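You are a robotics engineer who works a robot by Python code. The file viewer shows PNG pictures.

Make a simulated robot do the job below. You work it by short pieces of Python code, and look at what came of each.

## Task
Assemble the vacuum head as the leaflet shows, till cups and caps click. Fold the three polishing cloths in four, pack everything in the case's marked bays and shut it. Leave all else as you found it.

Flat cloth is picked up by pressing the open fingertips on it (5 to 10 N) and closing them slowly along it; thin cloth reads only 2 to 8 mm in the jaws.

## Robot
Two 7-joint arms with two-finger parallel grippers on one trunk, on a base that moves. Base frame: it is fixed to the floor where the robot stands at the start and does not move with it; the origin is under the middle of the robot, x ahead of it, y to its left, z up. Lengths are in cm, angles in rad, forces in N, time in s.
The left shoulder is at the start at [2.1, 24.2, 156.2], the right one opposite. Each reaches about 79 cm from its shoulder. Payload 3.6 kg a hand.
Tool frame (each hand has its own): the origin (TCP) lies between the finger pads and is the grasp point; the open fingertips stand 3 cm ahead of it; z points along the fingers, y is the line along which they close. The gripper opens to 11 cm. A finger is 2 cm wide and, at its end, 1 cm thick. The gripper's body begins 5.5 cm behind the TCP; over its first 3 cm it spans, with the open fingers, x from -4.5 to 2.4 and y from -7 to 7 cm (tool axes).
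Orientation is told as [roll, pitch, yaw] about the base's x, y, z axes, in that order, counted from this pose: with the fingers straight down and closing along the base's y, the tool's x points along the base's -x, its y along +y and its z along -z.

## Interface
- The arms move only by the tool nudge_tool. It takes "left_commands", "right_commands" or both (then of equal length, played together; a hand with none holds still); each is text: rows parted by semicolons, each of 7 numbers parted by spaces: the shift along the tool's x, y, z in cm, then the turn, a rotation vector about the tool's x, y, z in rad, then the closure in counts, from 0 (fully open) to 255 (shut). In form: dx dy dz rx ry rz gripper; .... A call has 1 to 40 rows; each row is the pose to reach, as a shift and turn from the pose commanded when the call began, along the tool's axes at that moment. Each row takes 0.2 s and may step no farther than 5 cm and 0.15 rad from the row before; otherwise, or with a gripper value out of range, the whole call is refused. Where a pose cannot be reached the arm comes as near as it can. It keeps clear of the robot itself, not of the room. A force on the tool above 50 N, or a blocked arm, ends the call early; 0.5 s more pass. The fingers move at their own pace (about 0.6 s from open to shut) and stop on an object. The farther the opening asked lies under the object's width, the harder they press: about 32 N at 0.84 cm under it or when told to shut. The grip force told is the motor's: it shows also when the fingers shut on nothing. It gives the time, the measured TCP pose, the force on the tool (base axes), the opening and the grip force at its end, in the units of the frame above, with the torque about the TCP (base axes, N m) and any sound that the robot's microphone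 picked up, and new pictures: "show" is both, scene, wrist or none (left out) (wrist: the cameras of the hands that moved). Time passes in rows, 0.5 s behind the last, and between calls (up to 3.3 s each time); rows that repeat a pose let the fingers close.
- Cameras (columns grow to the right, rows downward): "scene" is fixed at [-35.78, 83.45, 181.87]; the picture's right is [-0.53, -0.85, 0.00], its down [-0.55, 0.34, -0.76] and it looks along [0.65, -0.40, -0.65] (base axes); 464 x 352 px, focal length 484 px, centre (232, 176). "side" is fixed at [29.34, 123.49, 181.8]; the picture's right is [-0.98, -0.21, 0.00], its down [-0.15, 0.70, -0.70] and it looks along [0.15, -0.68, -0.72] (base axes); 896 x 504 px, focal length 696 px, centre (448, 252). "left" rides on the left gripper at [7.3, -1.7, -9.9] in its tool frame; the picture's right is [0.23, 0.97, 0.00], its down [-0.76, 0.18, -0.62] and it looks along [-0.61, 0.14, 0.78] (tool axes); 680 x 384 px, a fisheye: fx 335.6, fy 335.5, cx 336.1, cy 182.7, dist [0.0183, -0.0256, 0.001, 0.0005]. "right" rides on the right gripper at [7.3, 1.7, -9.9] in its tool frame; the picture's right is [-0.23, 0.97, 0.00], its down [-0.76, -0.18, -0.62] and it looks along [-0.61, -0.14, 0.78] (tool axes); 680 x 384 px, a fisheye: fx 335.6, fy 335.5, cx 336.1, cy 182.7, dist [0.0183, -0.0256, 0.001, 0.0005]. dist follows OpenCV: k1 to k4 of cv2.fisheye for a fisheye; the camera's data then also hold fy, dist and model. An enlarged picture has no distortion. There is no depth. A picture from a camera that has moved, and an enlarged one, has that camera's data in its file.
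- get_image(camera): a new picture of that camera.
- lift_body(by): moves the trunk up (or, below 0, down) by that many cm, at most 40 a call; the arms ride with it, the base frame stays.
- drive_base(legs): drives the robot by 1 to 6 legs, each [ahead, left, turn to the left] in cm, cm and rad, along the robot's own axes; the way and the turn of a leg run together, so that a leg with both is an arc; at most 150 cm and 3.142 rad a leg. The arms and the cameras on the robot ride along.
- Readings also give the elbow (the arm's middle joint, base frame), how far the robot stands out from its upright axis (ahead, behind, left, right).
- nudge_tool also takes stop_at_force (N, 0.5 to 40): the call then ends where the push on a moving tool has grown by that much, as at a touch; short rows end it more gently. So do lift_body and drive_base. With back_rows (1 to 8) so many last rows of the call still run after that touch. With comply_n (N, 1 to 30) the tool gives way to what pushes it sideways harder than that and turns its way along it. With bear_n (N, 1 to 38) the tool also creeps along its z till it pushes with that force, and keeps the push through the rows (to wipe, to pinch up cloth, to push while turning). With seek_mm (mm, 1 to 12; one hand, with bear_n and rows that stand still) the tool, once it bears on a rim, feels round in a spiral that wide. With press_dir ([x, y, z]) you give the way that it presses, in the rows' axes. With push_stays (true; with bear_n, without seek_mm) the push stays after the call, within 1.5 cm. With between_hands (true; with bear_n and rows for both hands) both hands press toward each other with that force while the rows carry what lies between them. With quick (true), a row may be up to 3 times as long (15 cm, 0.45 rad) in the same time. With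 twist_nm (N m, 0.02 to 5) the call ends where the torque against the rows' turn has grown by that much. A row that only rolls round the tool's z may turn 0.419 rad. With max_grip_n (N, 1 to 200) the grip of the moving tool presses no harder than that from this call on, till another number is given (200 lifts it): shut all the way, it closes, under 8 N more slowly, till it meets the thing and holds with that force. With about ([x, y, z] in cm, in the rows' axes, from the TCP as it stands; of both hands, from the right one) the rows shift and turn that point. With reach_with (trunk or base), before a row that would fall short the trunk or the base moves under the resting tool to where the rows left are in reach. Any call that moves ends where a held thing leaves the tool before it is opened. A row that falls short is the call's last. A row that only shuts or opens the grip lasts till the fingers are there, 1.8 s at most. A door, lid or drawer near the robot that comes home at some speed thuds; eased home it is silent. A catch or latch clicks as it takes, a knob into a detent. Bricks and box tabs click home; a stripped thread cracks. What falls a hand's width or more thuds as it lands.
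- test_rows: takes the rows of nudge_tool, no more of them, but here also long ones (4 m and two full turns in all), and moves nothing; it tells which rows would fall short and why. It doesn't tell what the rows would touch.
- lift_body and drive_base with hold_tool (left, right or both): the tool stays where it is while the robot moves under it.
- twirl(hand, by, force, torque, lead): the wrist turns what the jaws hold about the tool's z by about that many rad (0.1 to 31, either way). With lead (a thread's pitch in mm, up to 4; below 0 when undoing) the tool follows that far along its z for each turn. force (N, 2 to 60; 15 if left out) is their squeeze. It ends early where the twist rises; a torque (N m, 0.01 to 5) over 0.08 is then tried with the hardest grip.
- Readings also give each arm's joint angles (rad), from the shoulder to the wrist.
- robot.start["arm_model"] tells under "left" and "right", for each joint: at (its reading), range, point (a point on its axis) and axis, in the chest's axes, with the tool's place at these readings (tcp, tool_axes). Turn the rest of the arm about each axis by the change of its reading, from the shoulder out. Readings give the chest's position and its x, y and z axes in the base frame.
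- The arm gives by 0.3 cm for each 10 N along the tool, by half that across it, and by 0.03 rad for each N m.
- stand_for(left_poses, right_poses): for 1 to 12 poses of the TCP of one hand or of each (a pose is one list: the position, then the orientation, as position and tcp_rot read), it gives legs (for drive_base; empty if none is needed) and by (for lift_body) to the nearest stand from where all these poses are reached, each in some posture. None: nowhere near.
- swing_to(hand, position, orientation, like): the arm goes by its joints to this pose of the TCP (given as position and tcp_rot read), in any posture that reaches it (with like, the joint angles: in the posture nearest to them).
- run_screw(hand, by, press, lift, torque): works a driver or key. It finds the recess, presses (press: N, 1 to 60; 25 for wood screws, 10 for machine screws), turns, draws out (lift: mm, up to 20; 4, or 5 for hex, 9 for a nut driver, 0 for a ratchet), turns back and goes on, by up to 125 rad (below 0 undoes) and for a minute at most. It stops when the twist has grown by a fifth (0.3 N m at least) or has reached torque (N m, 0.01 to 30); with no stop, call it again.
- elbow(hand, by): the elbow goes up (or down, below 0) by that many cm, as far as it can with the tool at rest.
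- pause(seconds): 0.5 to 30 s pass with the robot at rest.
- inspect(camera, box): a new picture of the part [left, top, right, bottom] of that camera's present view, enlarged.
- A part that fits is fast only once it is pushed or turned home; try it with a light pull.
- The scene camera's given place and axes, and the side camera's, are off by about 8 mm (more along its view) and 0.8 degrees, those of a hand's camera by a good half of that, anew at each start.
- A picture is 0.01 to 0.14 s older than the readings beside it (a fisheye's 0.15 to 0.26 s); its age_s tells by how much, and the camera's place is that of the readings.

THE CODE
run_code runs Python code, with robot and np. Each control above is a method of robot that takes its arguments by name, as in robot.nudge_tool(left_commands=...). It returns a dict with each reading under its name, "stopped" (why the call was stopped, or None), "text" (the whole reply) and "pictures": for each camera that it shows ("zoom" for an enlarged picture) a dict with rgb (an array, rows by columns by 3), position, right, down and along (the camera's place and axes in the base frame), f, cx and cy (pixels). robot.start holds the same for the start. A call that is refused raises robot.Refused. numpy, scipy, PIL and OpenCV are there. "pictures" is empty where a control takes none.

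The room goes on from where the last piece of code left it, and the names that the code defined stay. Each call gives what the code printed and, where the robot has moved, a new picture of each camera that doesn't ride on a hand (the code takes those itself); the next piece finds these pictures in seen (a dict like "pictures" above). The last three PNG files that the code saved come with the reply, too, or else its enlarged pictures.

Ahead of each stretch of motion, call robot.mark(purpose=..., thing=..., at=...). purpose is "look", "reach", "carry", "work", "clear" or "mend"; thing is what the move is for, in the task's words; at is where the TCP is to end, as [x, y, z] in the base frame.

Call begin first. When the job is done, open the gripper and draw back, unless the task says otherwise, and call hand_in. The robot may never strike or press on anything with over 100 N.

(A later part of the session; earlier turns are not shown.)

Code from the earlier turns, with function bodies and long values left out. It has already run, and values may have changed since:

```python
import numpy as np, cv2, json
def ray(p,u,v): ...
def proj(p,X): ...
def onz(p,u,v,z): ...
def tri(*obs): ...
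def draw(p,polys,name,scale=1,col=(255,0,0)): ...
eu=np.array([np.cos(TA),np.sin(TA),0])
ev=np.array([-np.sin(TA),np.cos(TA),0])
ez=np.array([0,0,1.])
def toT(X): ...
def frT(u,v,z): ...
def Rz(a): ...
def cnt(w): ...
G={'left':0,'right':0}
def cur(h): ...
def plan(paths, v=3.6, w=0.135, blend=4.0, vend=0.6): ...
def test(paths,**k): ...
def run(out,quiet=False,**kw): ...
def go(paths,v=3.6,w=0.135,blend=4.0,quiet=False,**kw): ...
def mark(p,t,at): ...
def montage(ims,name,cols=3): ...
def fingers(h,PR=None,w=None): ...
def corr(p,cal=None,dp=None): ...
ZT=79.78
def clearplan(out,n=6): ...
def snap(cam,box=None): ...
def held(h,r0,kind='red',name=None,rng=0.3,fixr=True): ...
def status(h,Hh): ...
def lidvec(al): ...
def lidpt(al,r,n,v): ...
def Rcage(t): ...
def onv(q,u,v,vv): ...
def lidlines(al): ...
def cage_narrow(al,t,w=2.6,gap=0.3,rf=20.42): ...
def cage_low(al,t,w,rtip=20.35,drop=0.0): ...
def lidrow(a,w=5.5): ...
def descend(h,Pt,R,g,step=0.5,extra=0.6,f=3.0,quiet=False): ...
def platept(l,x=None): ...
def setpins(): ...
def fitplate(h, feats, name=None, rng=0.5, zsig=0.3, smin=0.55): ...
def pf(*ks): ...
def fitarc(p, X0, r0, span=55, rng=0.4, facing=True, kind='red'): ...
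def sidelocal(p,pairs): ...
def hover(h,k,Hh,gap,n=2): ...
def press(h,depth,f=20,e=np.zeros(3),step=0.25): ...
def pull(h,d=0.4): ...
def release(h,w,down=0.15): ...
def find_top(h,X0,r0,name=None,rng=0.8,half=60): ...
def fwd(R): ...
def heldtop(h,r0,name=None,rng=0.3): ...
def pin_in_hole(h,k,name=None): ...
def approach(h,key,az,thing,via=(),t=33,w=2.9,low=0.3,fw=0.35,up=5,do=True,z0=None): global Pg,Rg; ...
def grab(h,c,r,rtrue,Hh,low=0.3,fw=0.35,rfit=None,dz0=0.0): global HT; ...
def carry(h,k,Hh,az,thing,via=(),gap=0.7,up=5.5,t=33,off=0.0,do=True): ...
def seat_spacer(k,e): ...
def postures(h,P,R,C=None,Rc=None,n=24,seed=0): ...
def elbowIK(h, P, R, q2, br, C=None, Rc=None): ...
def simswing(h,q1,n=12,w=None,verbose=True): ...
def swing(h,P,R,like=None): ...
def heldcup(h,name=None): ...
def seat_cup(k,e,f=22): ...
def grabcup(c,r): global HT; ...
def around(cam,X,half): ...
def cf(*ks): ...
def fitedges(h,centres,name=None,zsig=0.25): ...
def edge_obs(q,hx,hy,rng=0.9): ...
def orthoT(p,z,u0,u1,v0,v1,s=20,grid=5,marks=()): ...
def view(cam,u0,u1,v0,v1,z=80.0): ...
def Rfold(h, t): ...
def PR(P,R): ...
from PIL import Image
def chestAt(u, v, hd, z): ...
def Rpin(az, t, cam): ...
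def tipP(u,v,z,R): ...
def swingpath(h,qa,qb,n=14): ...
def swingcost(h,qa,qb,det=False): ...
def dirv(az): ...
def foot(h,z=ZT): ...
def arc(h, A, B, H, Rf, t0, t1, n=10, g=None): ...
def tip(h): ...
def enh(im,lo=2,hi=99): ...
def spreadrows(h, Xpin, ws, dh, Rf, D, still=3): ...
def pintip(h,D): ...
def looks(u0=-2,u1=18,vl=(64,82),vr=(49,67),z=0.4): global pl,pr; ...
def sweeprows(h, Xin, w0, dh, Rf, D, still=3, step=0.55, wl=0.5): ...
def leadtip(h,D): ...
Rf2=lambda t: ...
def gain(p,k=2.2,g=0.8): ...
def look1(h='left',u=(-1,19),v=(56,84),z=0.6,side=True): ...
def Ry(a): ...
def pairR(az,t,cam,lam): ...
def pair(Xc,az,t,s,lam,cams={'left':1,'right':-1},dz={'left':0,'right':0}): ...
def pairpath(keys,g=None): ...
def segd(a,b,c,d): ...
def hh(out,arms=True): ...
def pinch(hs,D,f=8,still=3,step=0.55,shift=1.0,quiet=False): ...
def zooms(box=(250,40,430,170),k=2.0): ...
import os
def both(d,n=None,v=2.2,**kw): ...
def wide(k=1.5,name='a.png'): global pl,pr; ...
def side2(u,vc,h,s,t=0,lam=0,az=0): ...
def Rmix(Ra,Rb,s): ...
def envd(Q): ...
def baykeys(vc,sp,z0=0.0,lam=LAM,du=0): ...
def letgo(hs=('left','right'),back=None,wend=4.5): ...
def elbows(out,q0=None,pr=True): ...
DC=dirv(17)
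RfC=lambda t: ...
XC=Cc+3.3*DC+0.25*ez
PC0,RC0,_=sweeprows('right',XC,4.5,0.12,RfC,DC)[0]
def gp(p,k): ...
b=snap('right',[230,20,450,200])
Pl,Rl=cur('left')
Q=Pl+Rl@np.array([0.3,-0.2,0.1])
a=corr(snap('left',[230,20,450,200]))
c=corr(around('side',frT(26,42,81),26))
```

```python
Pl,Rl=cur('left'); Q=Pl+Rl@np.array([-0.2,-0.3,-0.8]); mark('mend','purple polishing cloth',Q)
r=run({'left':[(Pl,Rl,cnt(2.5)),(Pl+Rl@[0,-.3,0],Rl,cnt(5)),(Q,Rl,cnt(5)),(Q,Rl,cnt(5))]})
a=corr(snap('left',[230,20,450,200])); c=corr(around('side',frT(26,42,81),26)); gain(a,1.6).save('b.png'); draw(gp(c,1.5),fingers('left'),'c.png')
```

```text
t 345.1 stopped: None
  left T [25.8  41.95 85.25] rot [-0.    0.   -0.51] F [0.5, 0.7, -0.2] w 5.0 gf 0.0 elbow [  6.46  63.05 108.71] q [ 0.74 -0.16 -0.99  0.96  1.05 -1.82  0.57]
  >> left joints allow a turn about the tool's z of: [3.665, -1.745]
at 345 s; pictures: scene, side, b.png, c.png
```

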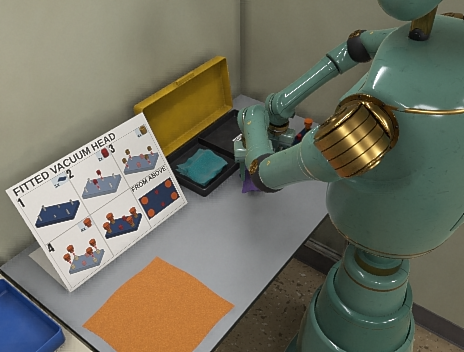

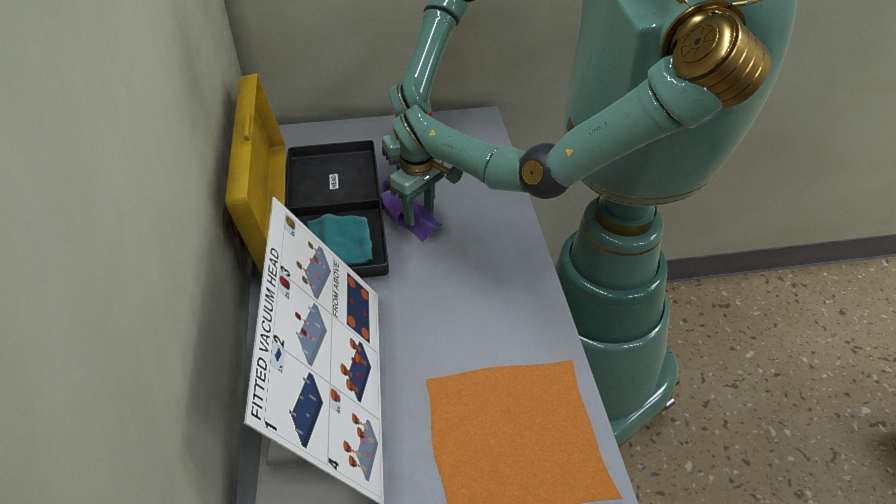

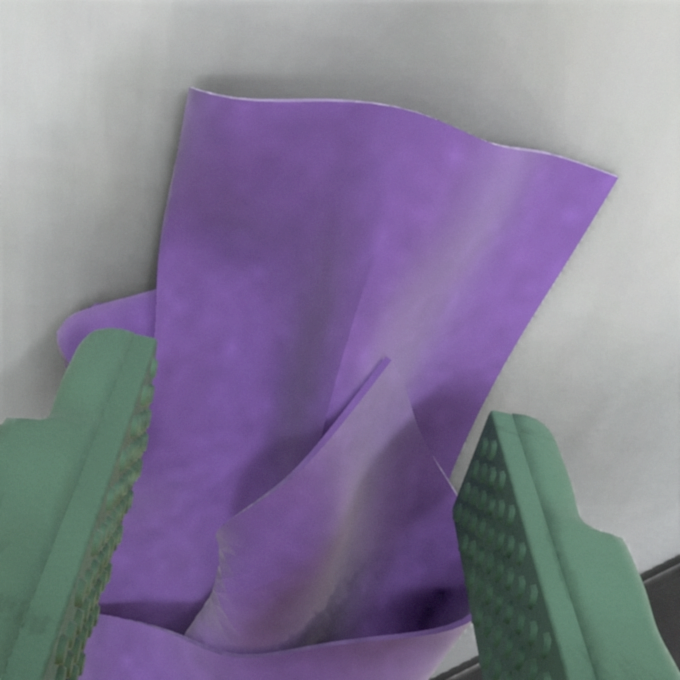

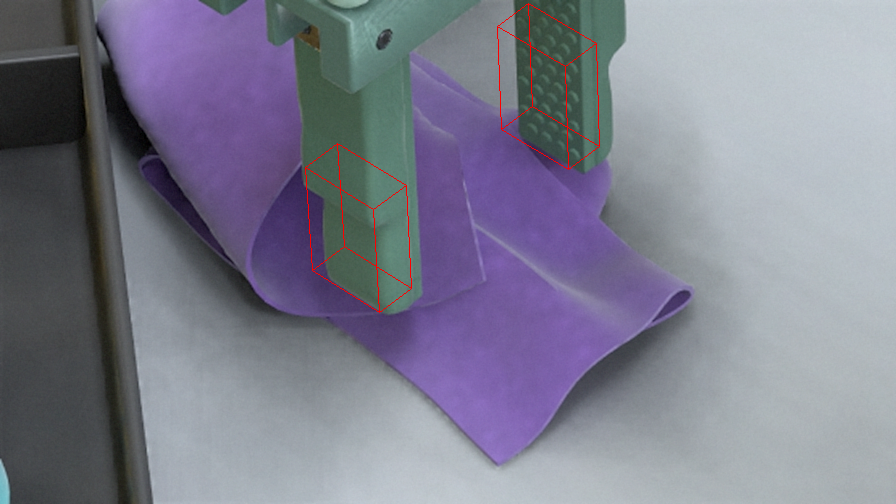

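```python
P,R=cur('left')
def planeline(p,q1,q2): o,d1=ray(p,*q1); _,d2=ray(p,*q2); n=np.cross(d1,d2); return o,n/np.linalg.norm(n)
o,n=planeline(a,(330,420),(370,265))
for s_ in((480,230),(530,262),(575,293)):
    oo,d=ray(c,*s_); X=oo+d*((o-oo)@n)/(d@n); print('ridge',toT(X),(R.T@(X-P)).round(2))
for n_,l_,s_ in(('B',(387,357),(484,282)),('K',(218,532),(458,143)),('A',(617,177),(499,465))):
    X,e=tri((a,*l_),(c,*s_)); print(n_,toT(X),e,'tool',(R.T@(X-P)).round(2))
```

```text
ridge [25.4  42.71 82.23] [0.84 0.18 3.02]
ridge [24.46 43.84 82.2 ] [2.31 0.18 3.05]
ridge [23.63 44.86 82.1 ] [3.63 0.19 3.15]
B [25.56 43.53 81.59] [0.14, 0.14] tool [1.38 0.83 3.66]
K [25.73 40.13 82.84] [0.31, 0.31] tool [-1.35 -1.21  2.41]
A [25.86 47.66 80.09] [0.17, 0.17] tool [4.36 3.7  5.15]
at 345 s; pictures: none, as the robot has not moved
```

```python
Pl,Rl=cur('left'); Q=Pl+Rl@np.array([0.0,0.5,0.35])
mark('reach','purple polishing cloth',Q)
r=run({'left':[(Q,Rl,G['left'])]+[(Q,Rl,cnt(w)) for w in (3.6,2.4,1.2,0,0)]})
a=corr(snap('left',[230,20,450,200])); c=corr(around('side',frT(26,42,81),26)); gain(a,1.6).save('b.png'); gain(c,1.5).save('c.png')
```

```text
t 351.6 stopped: None
  left T [26.2  42.26 84.95] rot [-0.    0.   -0.51] F [0.4, 0.4, -0.1] w 0.37 gf 6.9 elbow [  6.64  62.99 108.89] q [ 0.75 -0.16 -0.98  0.94  1.05 -1.8   0.55]
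  >> left joints allow a turn about the tool's z of: [3.665, -1.92]
at 352 s; pictures: scene, side, b.png, c.png
```

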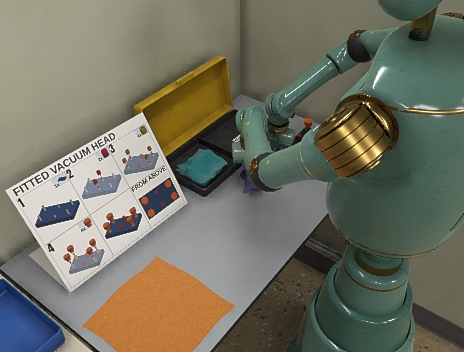

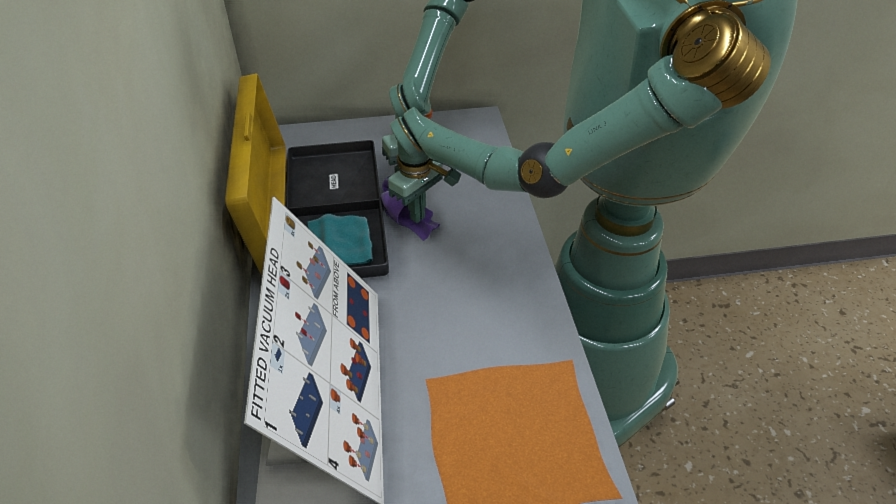

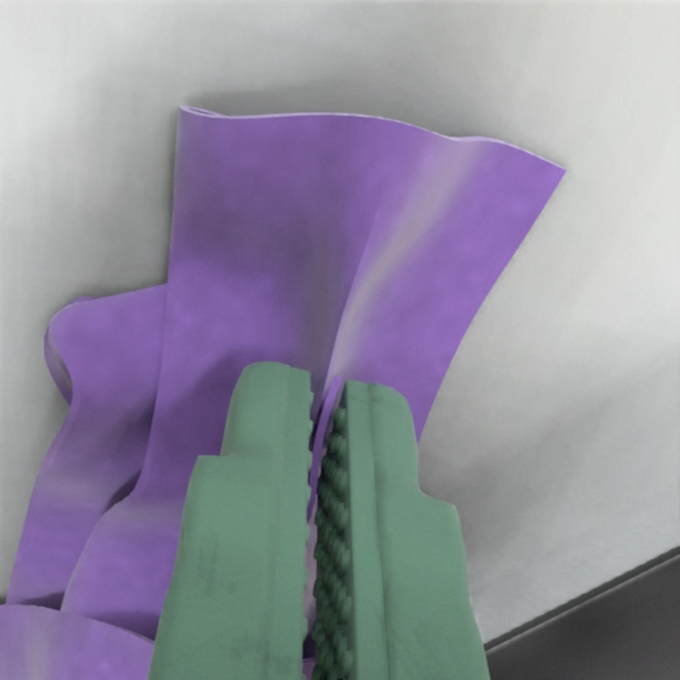

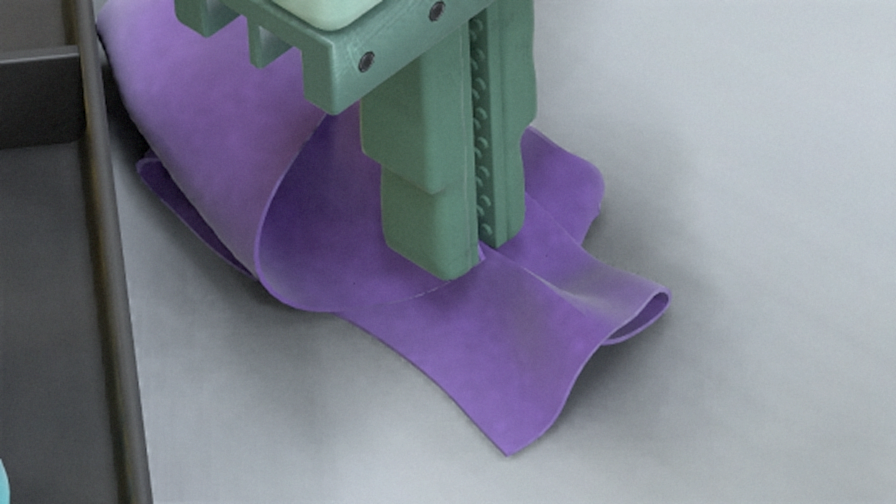

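```python
mark('carry','purple polishing cloth',cur('left')[0]+5*ez)
both(5*ez-0.5*eu,v=2.0)
wide(1.3); c=corr(around('side',frT(26,40,83),40)); gain(c,1.5).save('c.png'); zooms((230,20,450,200),1.6)
```

```text
t 353.0 stopped: None
  left T [25.73 42.3  89.9 ] rot [-0.    0.   -0.51] F [0.3, 0.6, -0.5] w 0.37 gf 6.4 elbow [  6.84  64.3  108.8 ] q [ 0.75 -0.12 -0.95  1.15  1.18 -2.05  0.72]
  right T [25.7  28.89 87.72] rot [-0.05 -0.01  2.24] F [0.0, 0.4, -0.2] w 0.2 gf 31.9 elbow [ 10.88   6.71 119.91] q [ 1.22  0.6  -1.8   1.58  1.52 -1.29 -0.38]
  >> left joints allow a turn about the tool's z of: [3.665, -1.745]
  >> right joints allow a turn about the tool's z of: [3.316, -2.618]
at 353 s; pictures: scene, side, a.png, c.png, b.png
```

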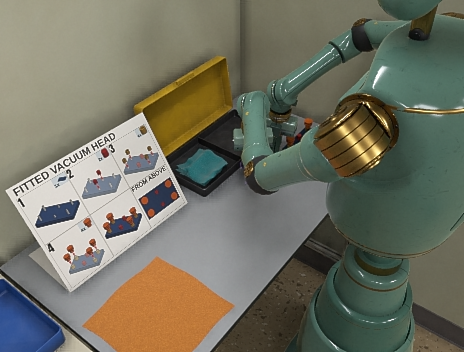

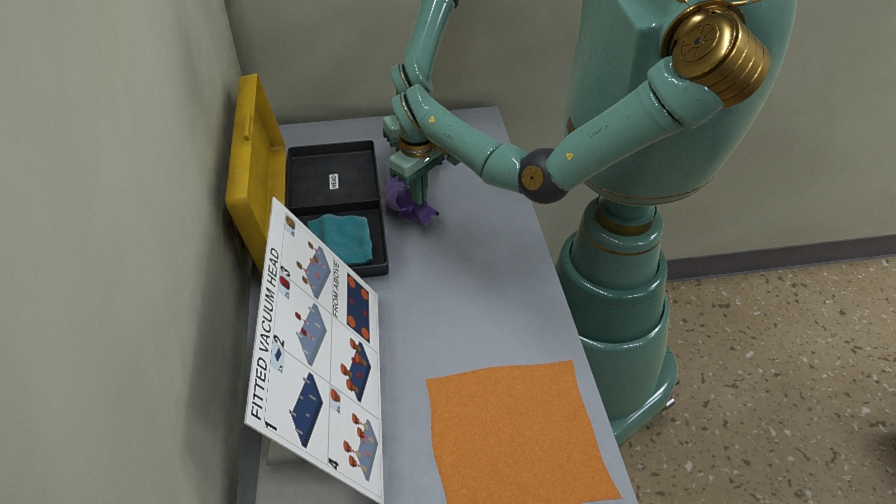

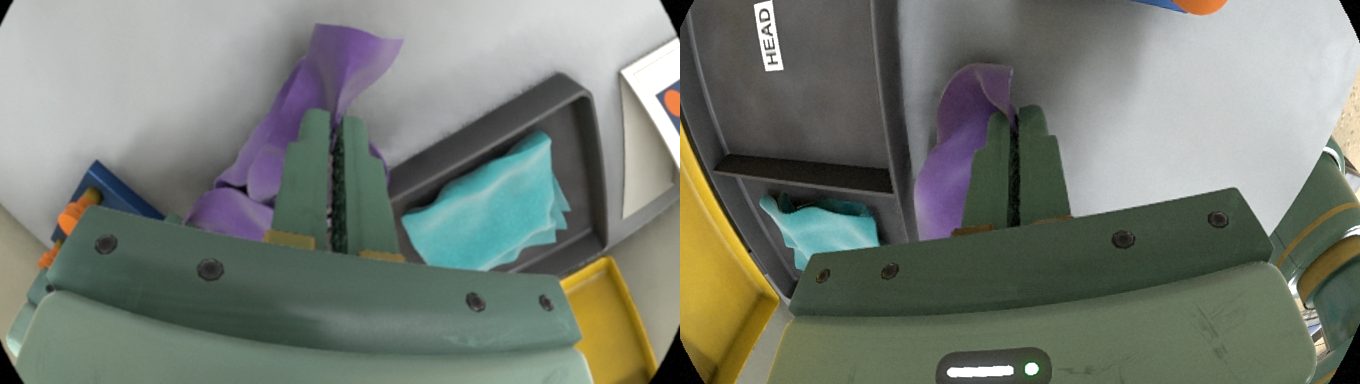

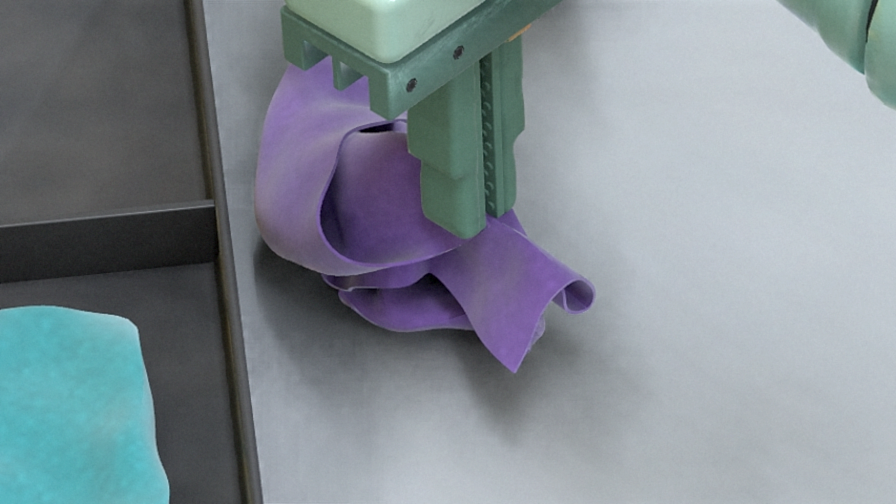

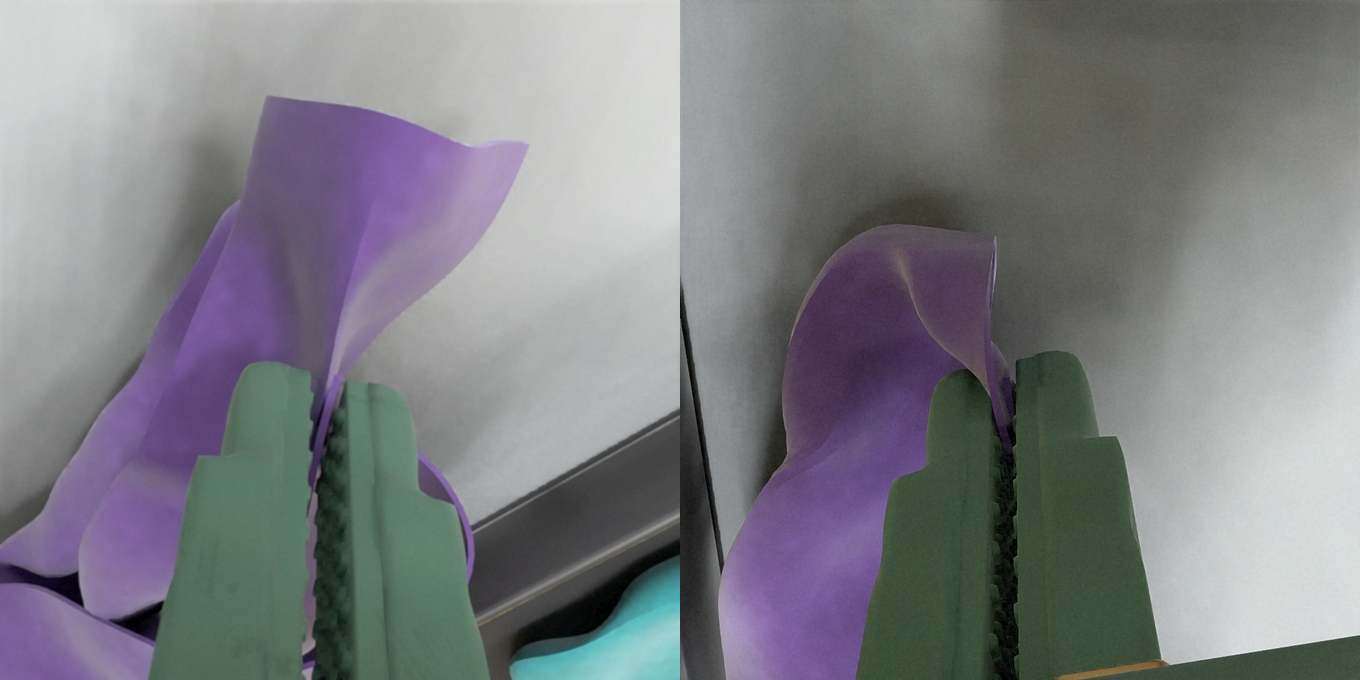

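```python
Pl,Rl=cur('left'); Pr,Rr=cur('right')
K1=side2(19,43,16,17); K2=side2(14,48,25,21.5)
paths={'left':[(K1['left'][0],Rmix(Rl,K1['left'][1],0.7),None),(*K2['left'],None)],'right':[(K1['right'][0],Rmix(Rr,K1['right'][1],0.7),None),(*K2['right'],None)]}
r=test(paths,v=2.6); out=plan(paths,v=2.6); hh(out); elbows(out)
if 'every row' in r['text']:
    mark('work','purple polishing cloth',paths['left'][-1][0]); run(out)
    wide(1.3); c=corr(around('side',frT(14,48,93),80)); gain(c,1.5).save('b.png'); c2=corr(around('scene',frT(14,48,93),55)); gain(c2,1.5).save('c.png')
```

```text
12 rows: every row is in reach
  hand-hand gap (4.36, 0) forearm gap (4.31, 0)
  left elbow v min 65.4 max 85.2 z min 107.0 end [  9.15  85.16 116.4 ] [ 1.01  0.58 -1.06  2.27  2.33 -2.63  1.01] err 0.00
  right elbow v min 6.4 max 8.9 z min 120.4 end [ 14.39   8.86 132.53] [ 1.7   0.52 -1.8   2.21  2.   -1.65  0.61] err 0.00
t 355.9 stopped: None
  left T [ 13.88  58.61 108.22] rot [ 0.    0.   -1.19] F [1.0, -1.2, -0.5] w 0.37 gf 6.1 elbow [  9.94  85.98 118.69] q [ 1.1   0.61 -1.17  2.28  2.23 -2.45  0.91]
  right T [ 13.96  37.41 107.93] rot [0.   0.01 1.94] F [-0.7, 2.0, -0.3] w 0.2 gf 32.0 elbow [ 14.52   9.16 132.8 ] q [ 1.7   0.51 -1.8   2.21  2.   -1.65  0.62]
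  >> left joints allow a turn about the tool's z of: [4.189, -2.443]
  >> right joints allow a turn about the tool's z of: [2.967, -4.189]
at 356 s; pictures: scene, side, a.png, b.png, c.png
```

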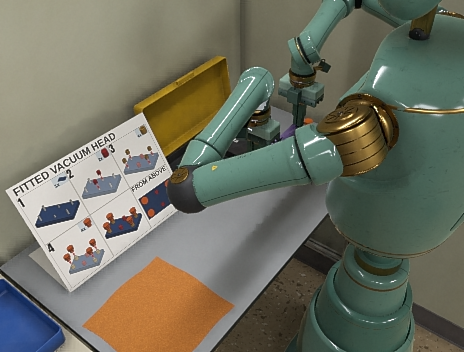

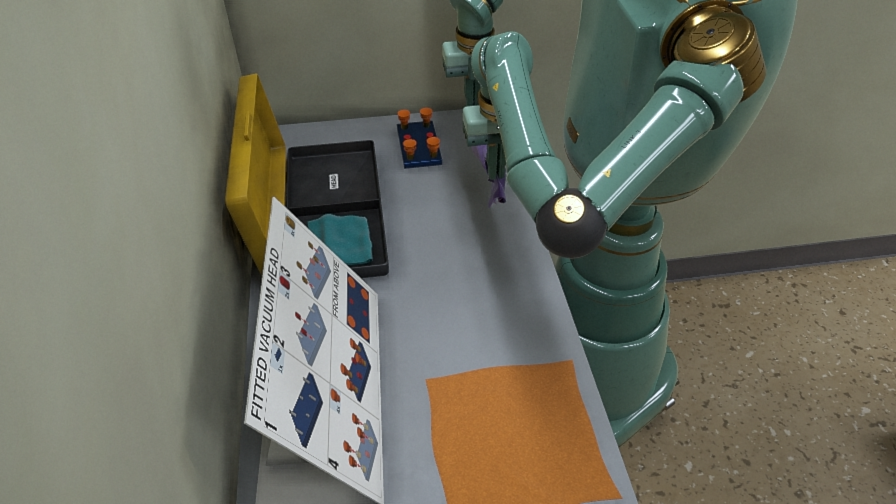

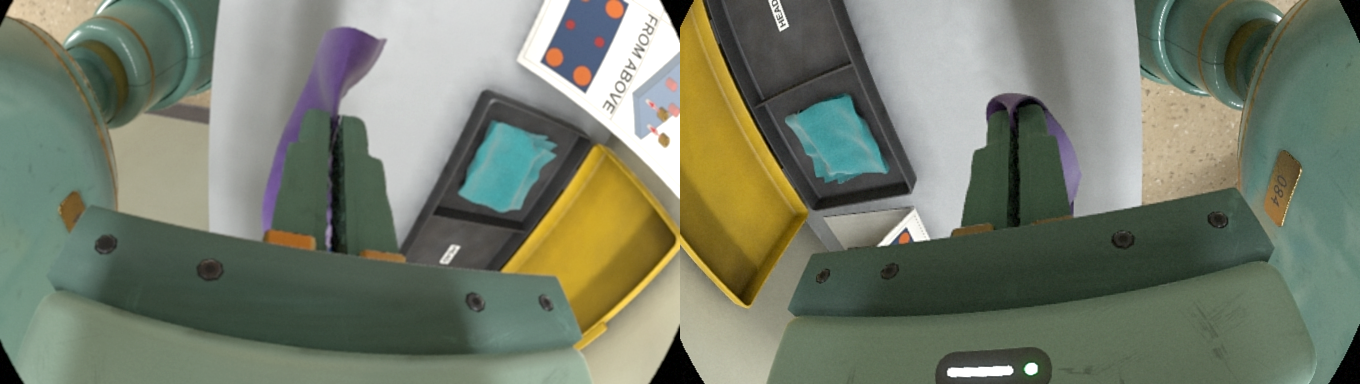

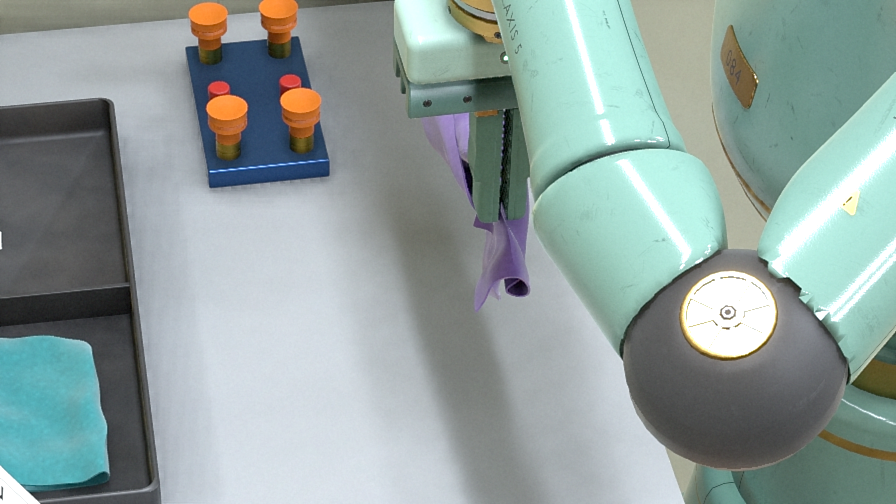

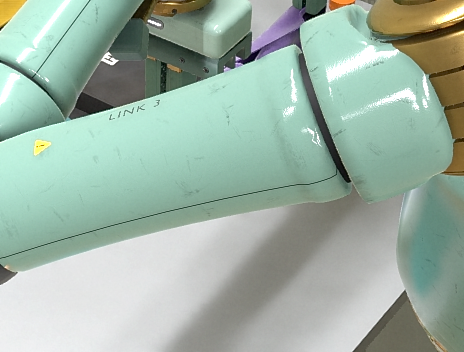

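```python
Pl,Rl=cur('left'); Pr,Rr=cur('right')
out={'left':[(Pl+ev*s,Rl,255) for s in (0.5,1.0,1.5,2.0,2.5)],'right':[(Pr,Rr,255)]*5}
mark('work','purple polishing cloth',out['left'][-1][0]); r=run(out,stop_at_force=18)
wide(1.3); c=corr(around('side',frT(14,48,93),80)); gain(c,1.5).save('b.png'); zooms((230,0,450,200),1.6); os.rename('b.png','c.png'); gain(c,1.5).save('b.png')
```

```text
t 357.9 stopped: stopped in row 5 (left hand): the held thing left the tool; the commanded pose is now the measured one
  left T [ 13.99  61.14 108.2 ] rot [-0.01  0.   -1.19] F [0.3, 0.1, -0.3] w 0.0 gf 24.7 elbow [  8.35  88.22 118.9 ] q [ 1.07  0.69 -1.13  2.3   2.23 -2.43  0.84]
  right T [ 13.96  37.27 107.86] rot [0.   0.01 1.94] F [0.1, 0.3, -0.1] w 0.2 gf 31.9 elbow [ 14.48   9.07 132.79] q [ 1.7   0.52 -1.81  2.21  2.   -1.65  0.62]
  >> left joints allow a turn about the tool's z of: [4.014, -2.443]
  >> right joints allow a turn about the tool's z of: [2.967, -4.189]
  >> stopped in row 5 (left hand): the held thing left the tool; the commanded pose is now the measured one
at 359 s; pictures: scene, side, a.png, c.png, b.png
```

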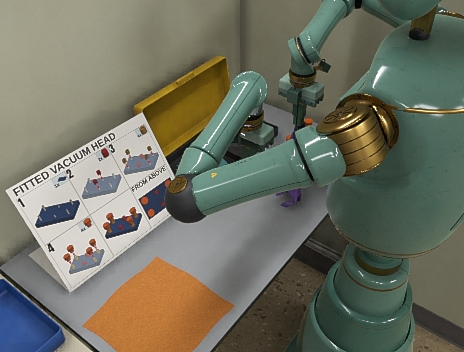

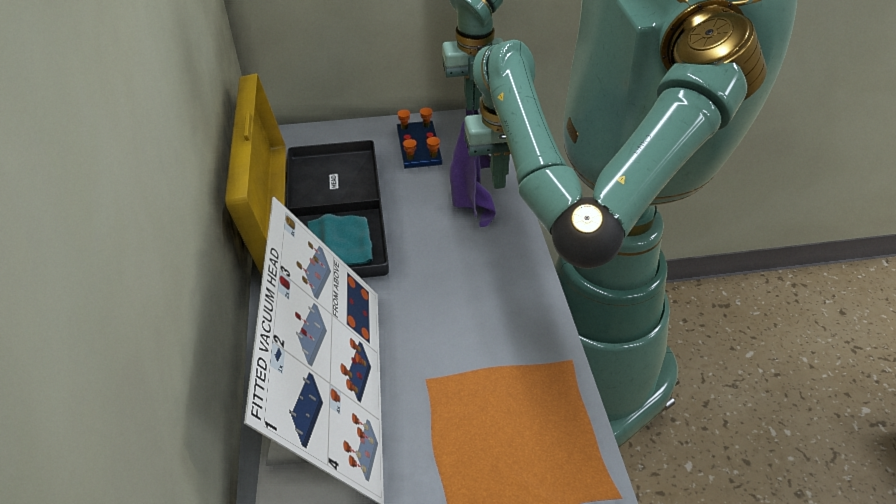

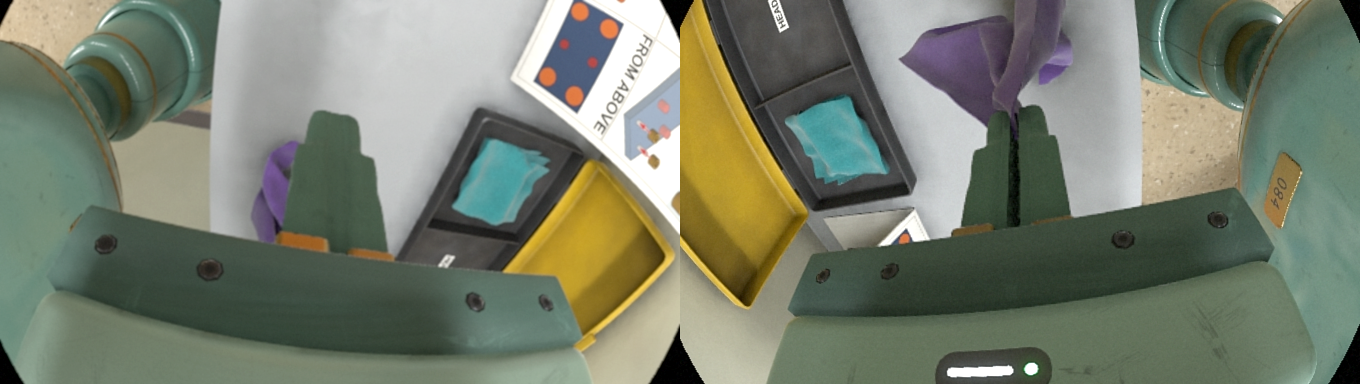

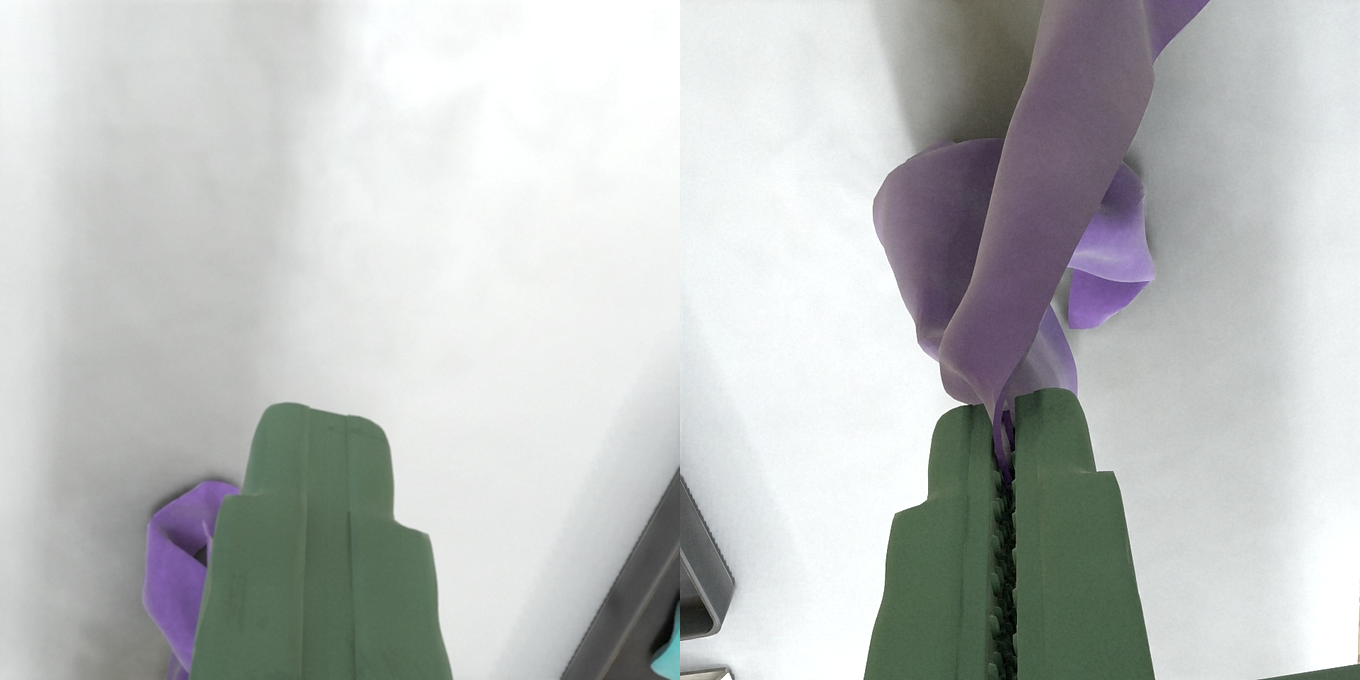

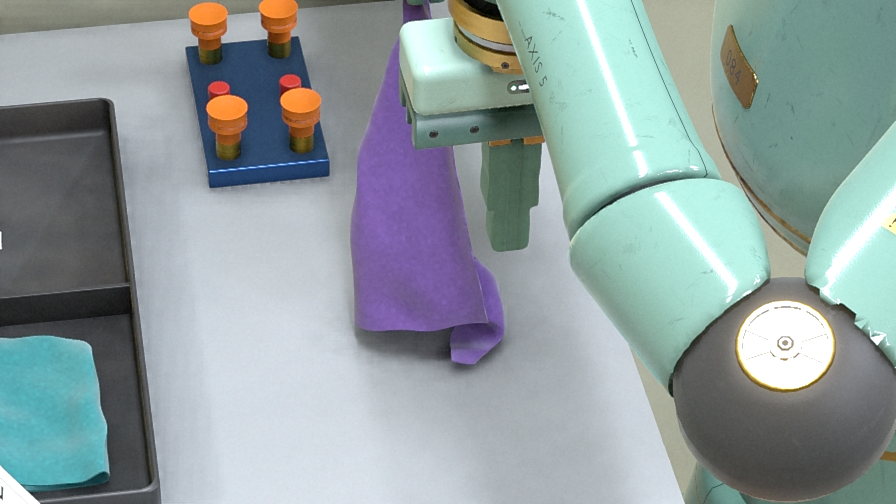

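```python
Pl,Rl=cur('left'); Pr,Rr=cur('right')
Rr2=Rz(np.radians(-70))@Rr; Pr2=frT(19,38,ZT+34.5+3)
Rl2=pairR(15,0,1,55); Pl2=frT(15,55,ZT+12.5)-3*Rl2[:,2]
paths={'left':[(Pl2,Rl2,cnt(4.5))],'right':[(Pr2,Rr2,255)]}
r=test(paths,v=2.6); out=plan(paths,v=2.6); hh(out); elbows(out); clearplan(out,2)
if 'every row' in r['text']:
    mark('reach','purple polishing cloth',Pl2); run(out)
    wide(1.3); c=corr(around('side',frT(18,40,95),80)); gain(c,1.5).save('b.png'); c2=corr(around('scene',frT(18,40,93),45)); gain(c2,1.5).save('c.png')
```

```text
11 rows: every row is in reach
  hand-hand gap (14.79, 0) forearm gap (14.49, 0)
  left elbow v min 81.5 max 88.7 z min 102.2 end [-17.01  81.49 102.22] [-0.14  0.38 -0.2   2.06  1.54 -1.43 -0.62] err 0.00
  right elbow v min 9.1 max 10.6 z min 133.3 end [ 12.77  10.57 142.88] [ 2.07  0.46 -1.89  2.01  2.35 -1.56  1.55] err 0.00
  clearance: [('cam', 'table', 11.47), ('finger', 'table', 11.68)]
  clearance: [('finger', 'purple', 21.65), ('finger', 'cupNL', 24.66)]
t 365.4 stopped: None
  left T [14.33 57.36 93.98] rot [-0.01 -0.96 -0.93] F [0.4, 0.2, -0.3] w 4.56 gf 0.2 elbow [-17.01  81.89 102.3 ] q [-0.14  0.4  -0.21  2.06  1.54 -1.41 -0.62]
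  right T [ 19.01  37.99 117.28] rot [0.   0.   0.72] F [0.2, 0.3, -0.2] w 0.2 gf 32.0 elbow [ 12.63  10.64 143.08] q [ 2.08  0.46 -1.9   2.01  2.35 -1.55  1.55]
  >> left joints allow a turn about the tool's z of: [2.269, -3.491]
  >> right joints allow a turn about the tool's z of: [2.094, -5.411]
at 366 s; pictures: scene, side, a.png, b.png, c.png
```

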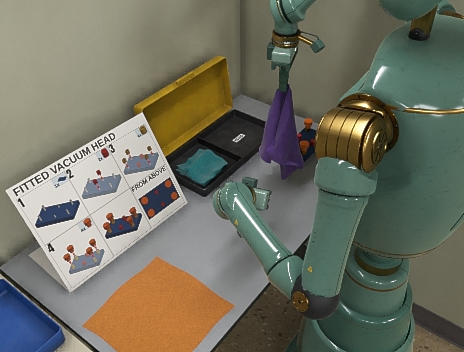

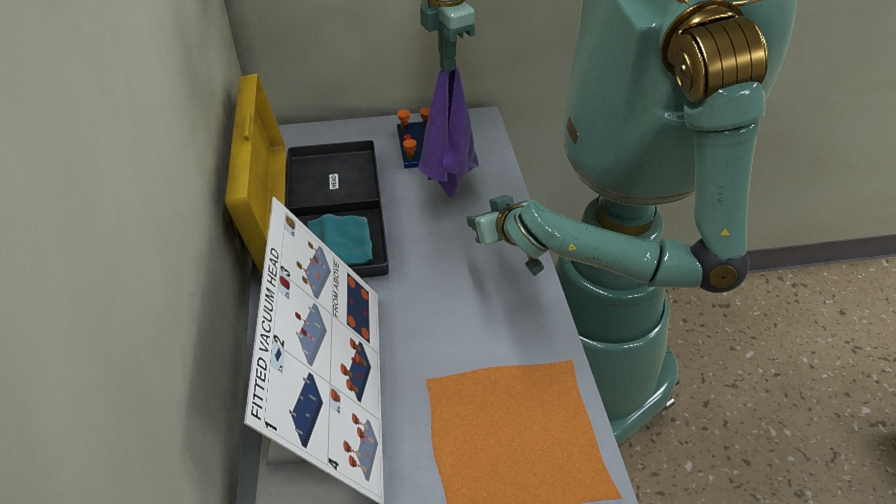

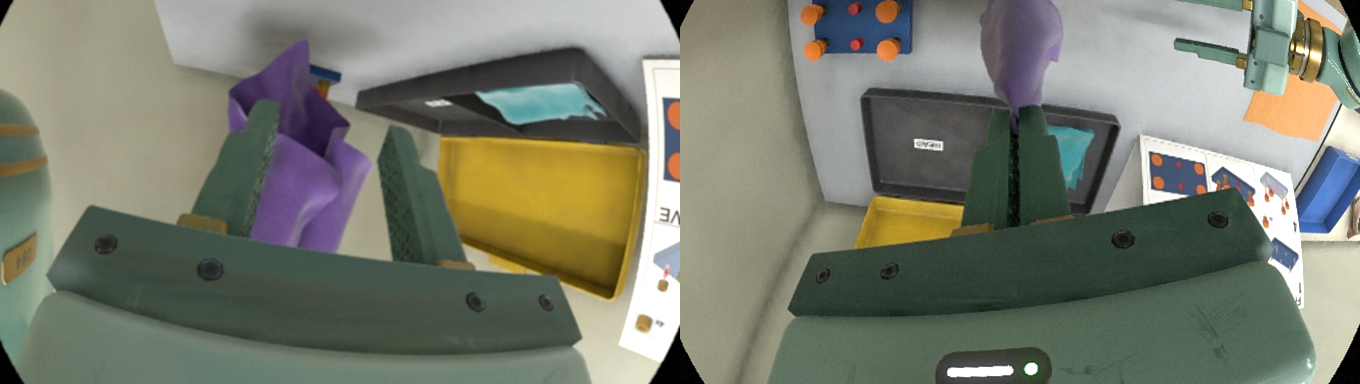

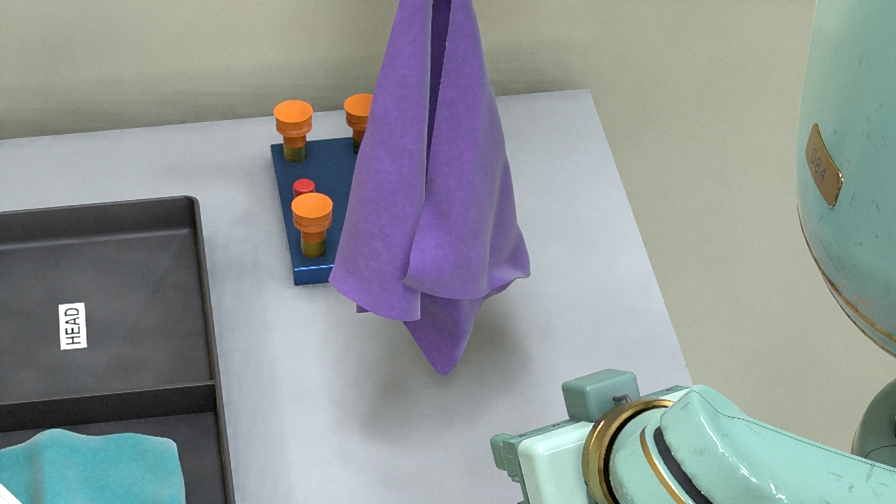

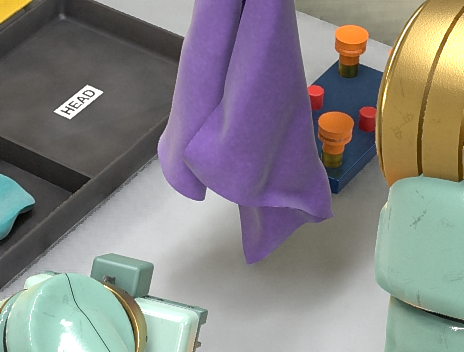

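```python
PT={}
for n,s_,c_ in(('c1',(420,320),(204,201)),('c2',(404,281),(184,161)),('tail',(445,375),(250,264)),('nearfold',(529,277),(333,217)),('farfold',(330,281),(160,160))):
    X,e=tri((c,*s_),(c2,*c_)); PT[n]=X; print(n,toT(X),e)
a=corr(snap('left',[210,30,400,260])); draw(gp(a,1.5),[PT[k] for k in PT],'a.png')
c3=corr(around('side',PT['c2'],30)); gain(c3,1.6).save('b.png'); c4=corr(around('scene',PT['c2'],20)); gain(c4,1.6).resize((928,704),Image.LANCZOS).save('c.png')
```

```text
c1 [19.93 40.46 89.93] [0.06, 0.06]
c2 [21.1  41.65 94.14] [0.15, 0.15]
tail [17.69 36.72 81.84] [0.07, 0.07]
nearfold [11.7  35.1  88.48] [0.14, 0.14]
farfold [25.3  38.2  91.01] [0.9, 0.9]
at 368 s; pictures: a.png, b.png, c.png
```

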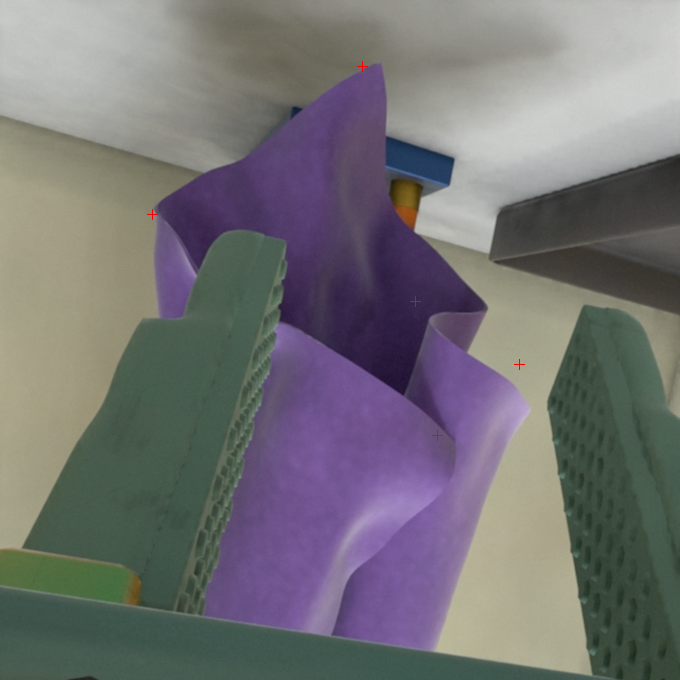

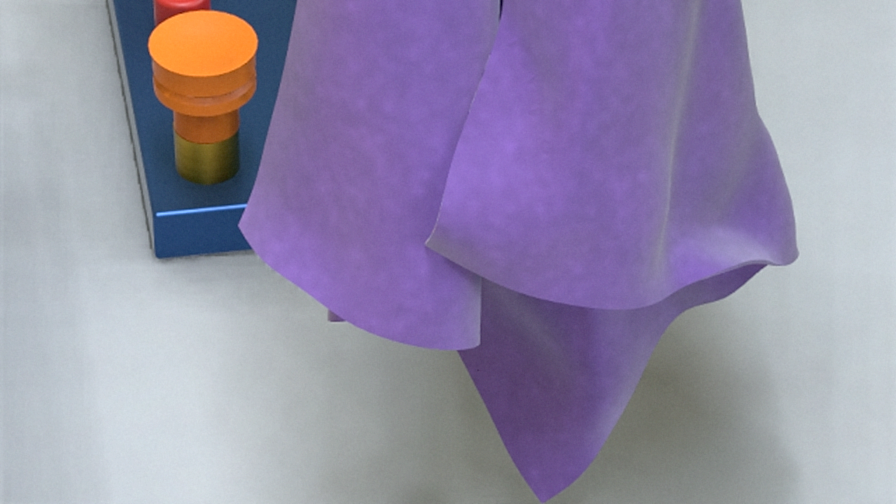

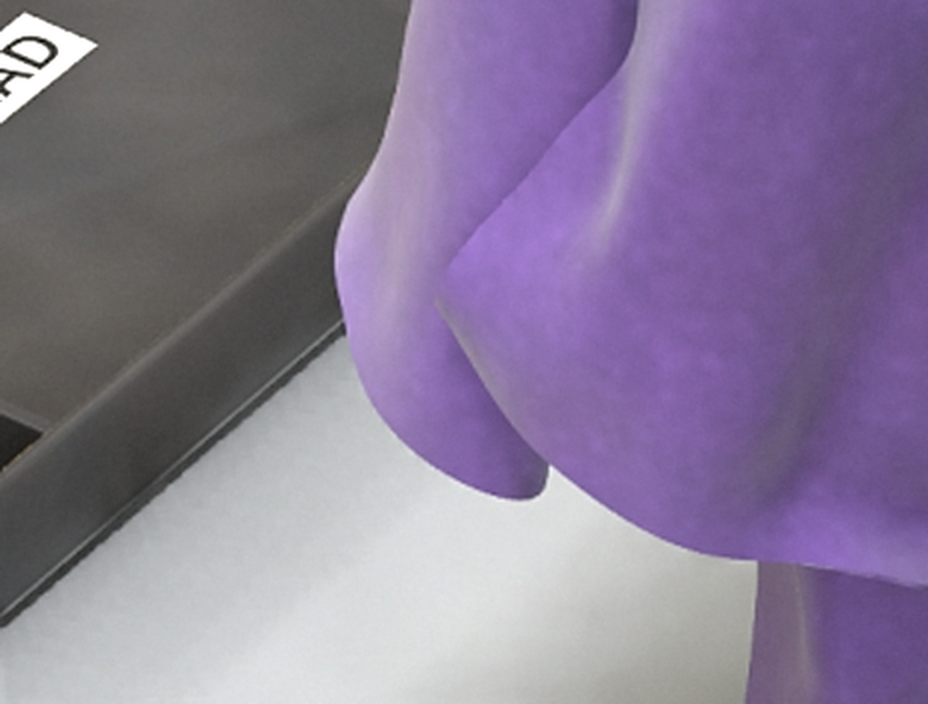

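```python
X,e=tri((c3,240,224),(a,528,408)); print('B',toT(X),e)
X2,e=tri((c3,478,345),(a,433,315)); print('fold',toT(X2),e)
Pr,Rr=cur('right'); ang=np.degrees(np.arctan2(*(toT(X)-toT(Pr))[[1,0]])); print(ang)
mark('carry','purple polishing cloth',Pr)
Rr2=Rz(np.radians(75))@Rr
go({'right':[(Pr,Rr2,255)]},w=0.11)
wide(1.3); c=corr(around('side',frT(19,42,92),45)); gain(c,1.5).save('b.png'); c2=corr(around('scene',frT(19,42,92),30)); gain(c2,1.5).resize((928,704),Image.LANCZOS).save('c.png')
a=corr(snap('left',[210,30,420,260])); gain(a,1.5).save('a.png')
```

```text
B [25.85 38.18 92.67] [0.18, 0.18]
fold [20.4  40.77 90.35] [0.12, 0.12]
1.6312151217320845
t 370.6 stopped: None
  right T [ 19.01  38.01 117.3 ] rot [0.01 0.   2.03] F [0.2, 0.2, -0.2] w 0.2 gf 32.0 elbow [ 14.13   9.53 137.2 ] q [ 1.84  0.5  -1.64  2.01  2.34 -1.84  0.42]
  >> right joints allow a turn about the tool's z of: [3.491, -4.014]
at 372 s; pictures: scene, side, b.png, c.png, a.png
```

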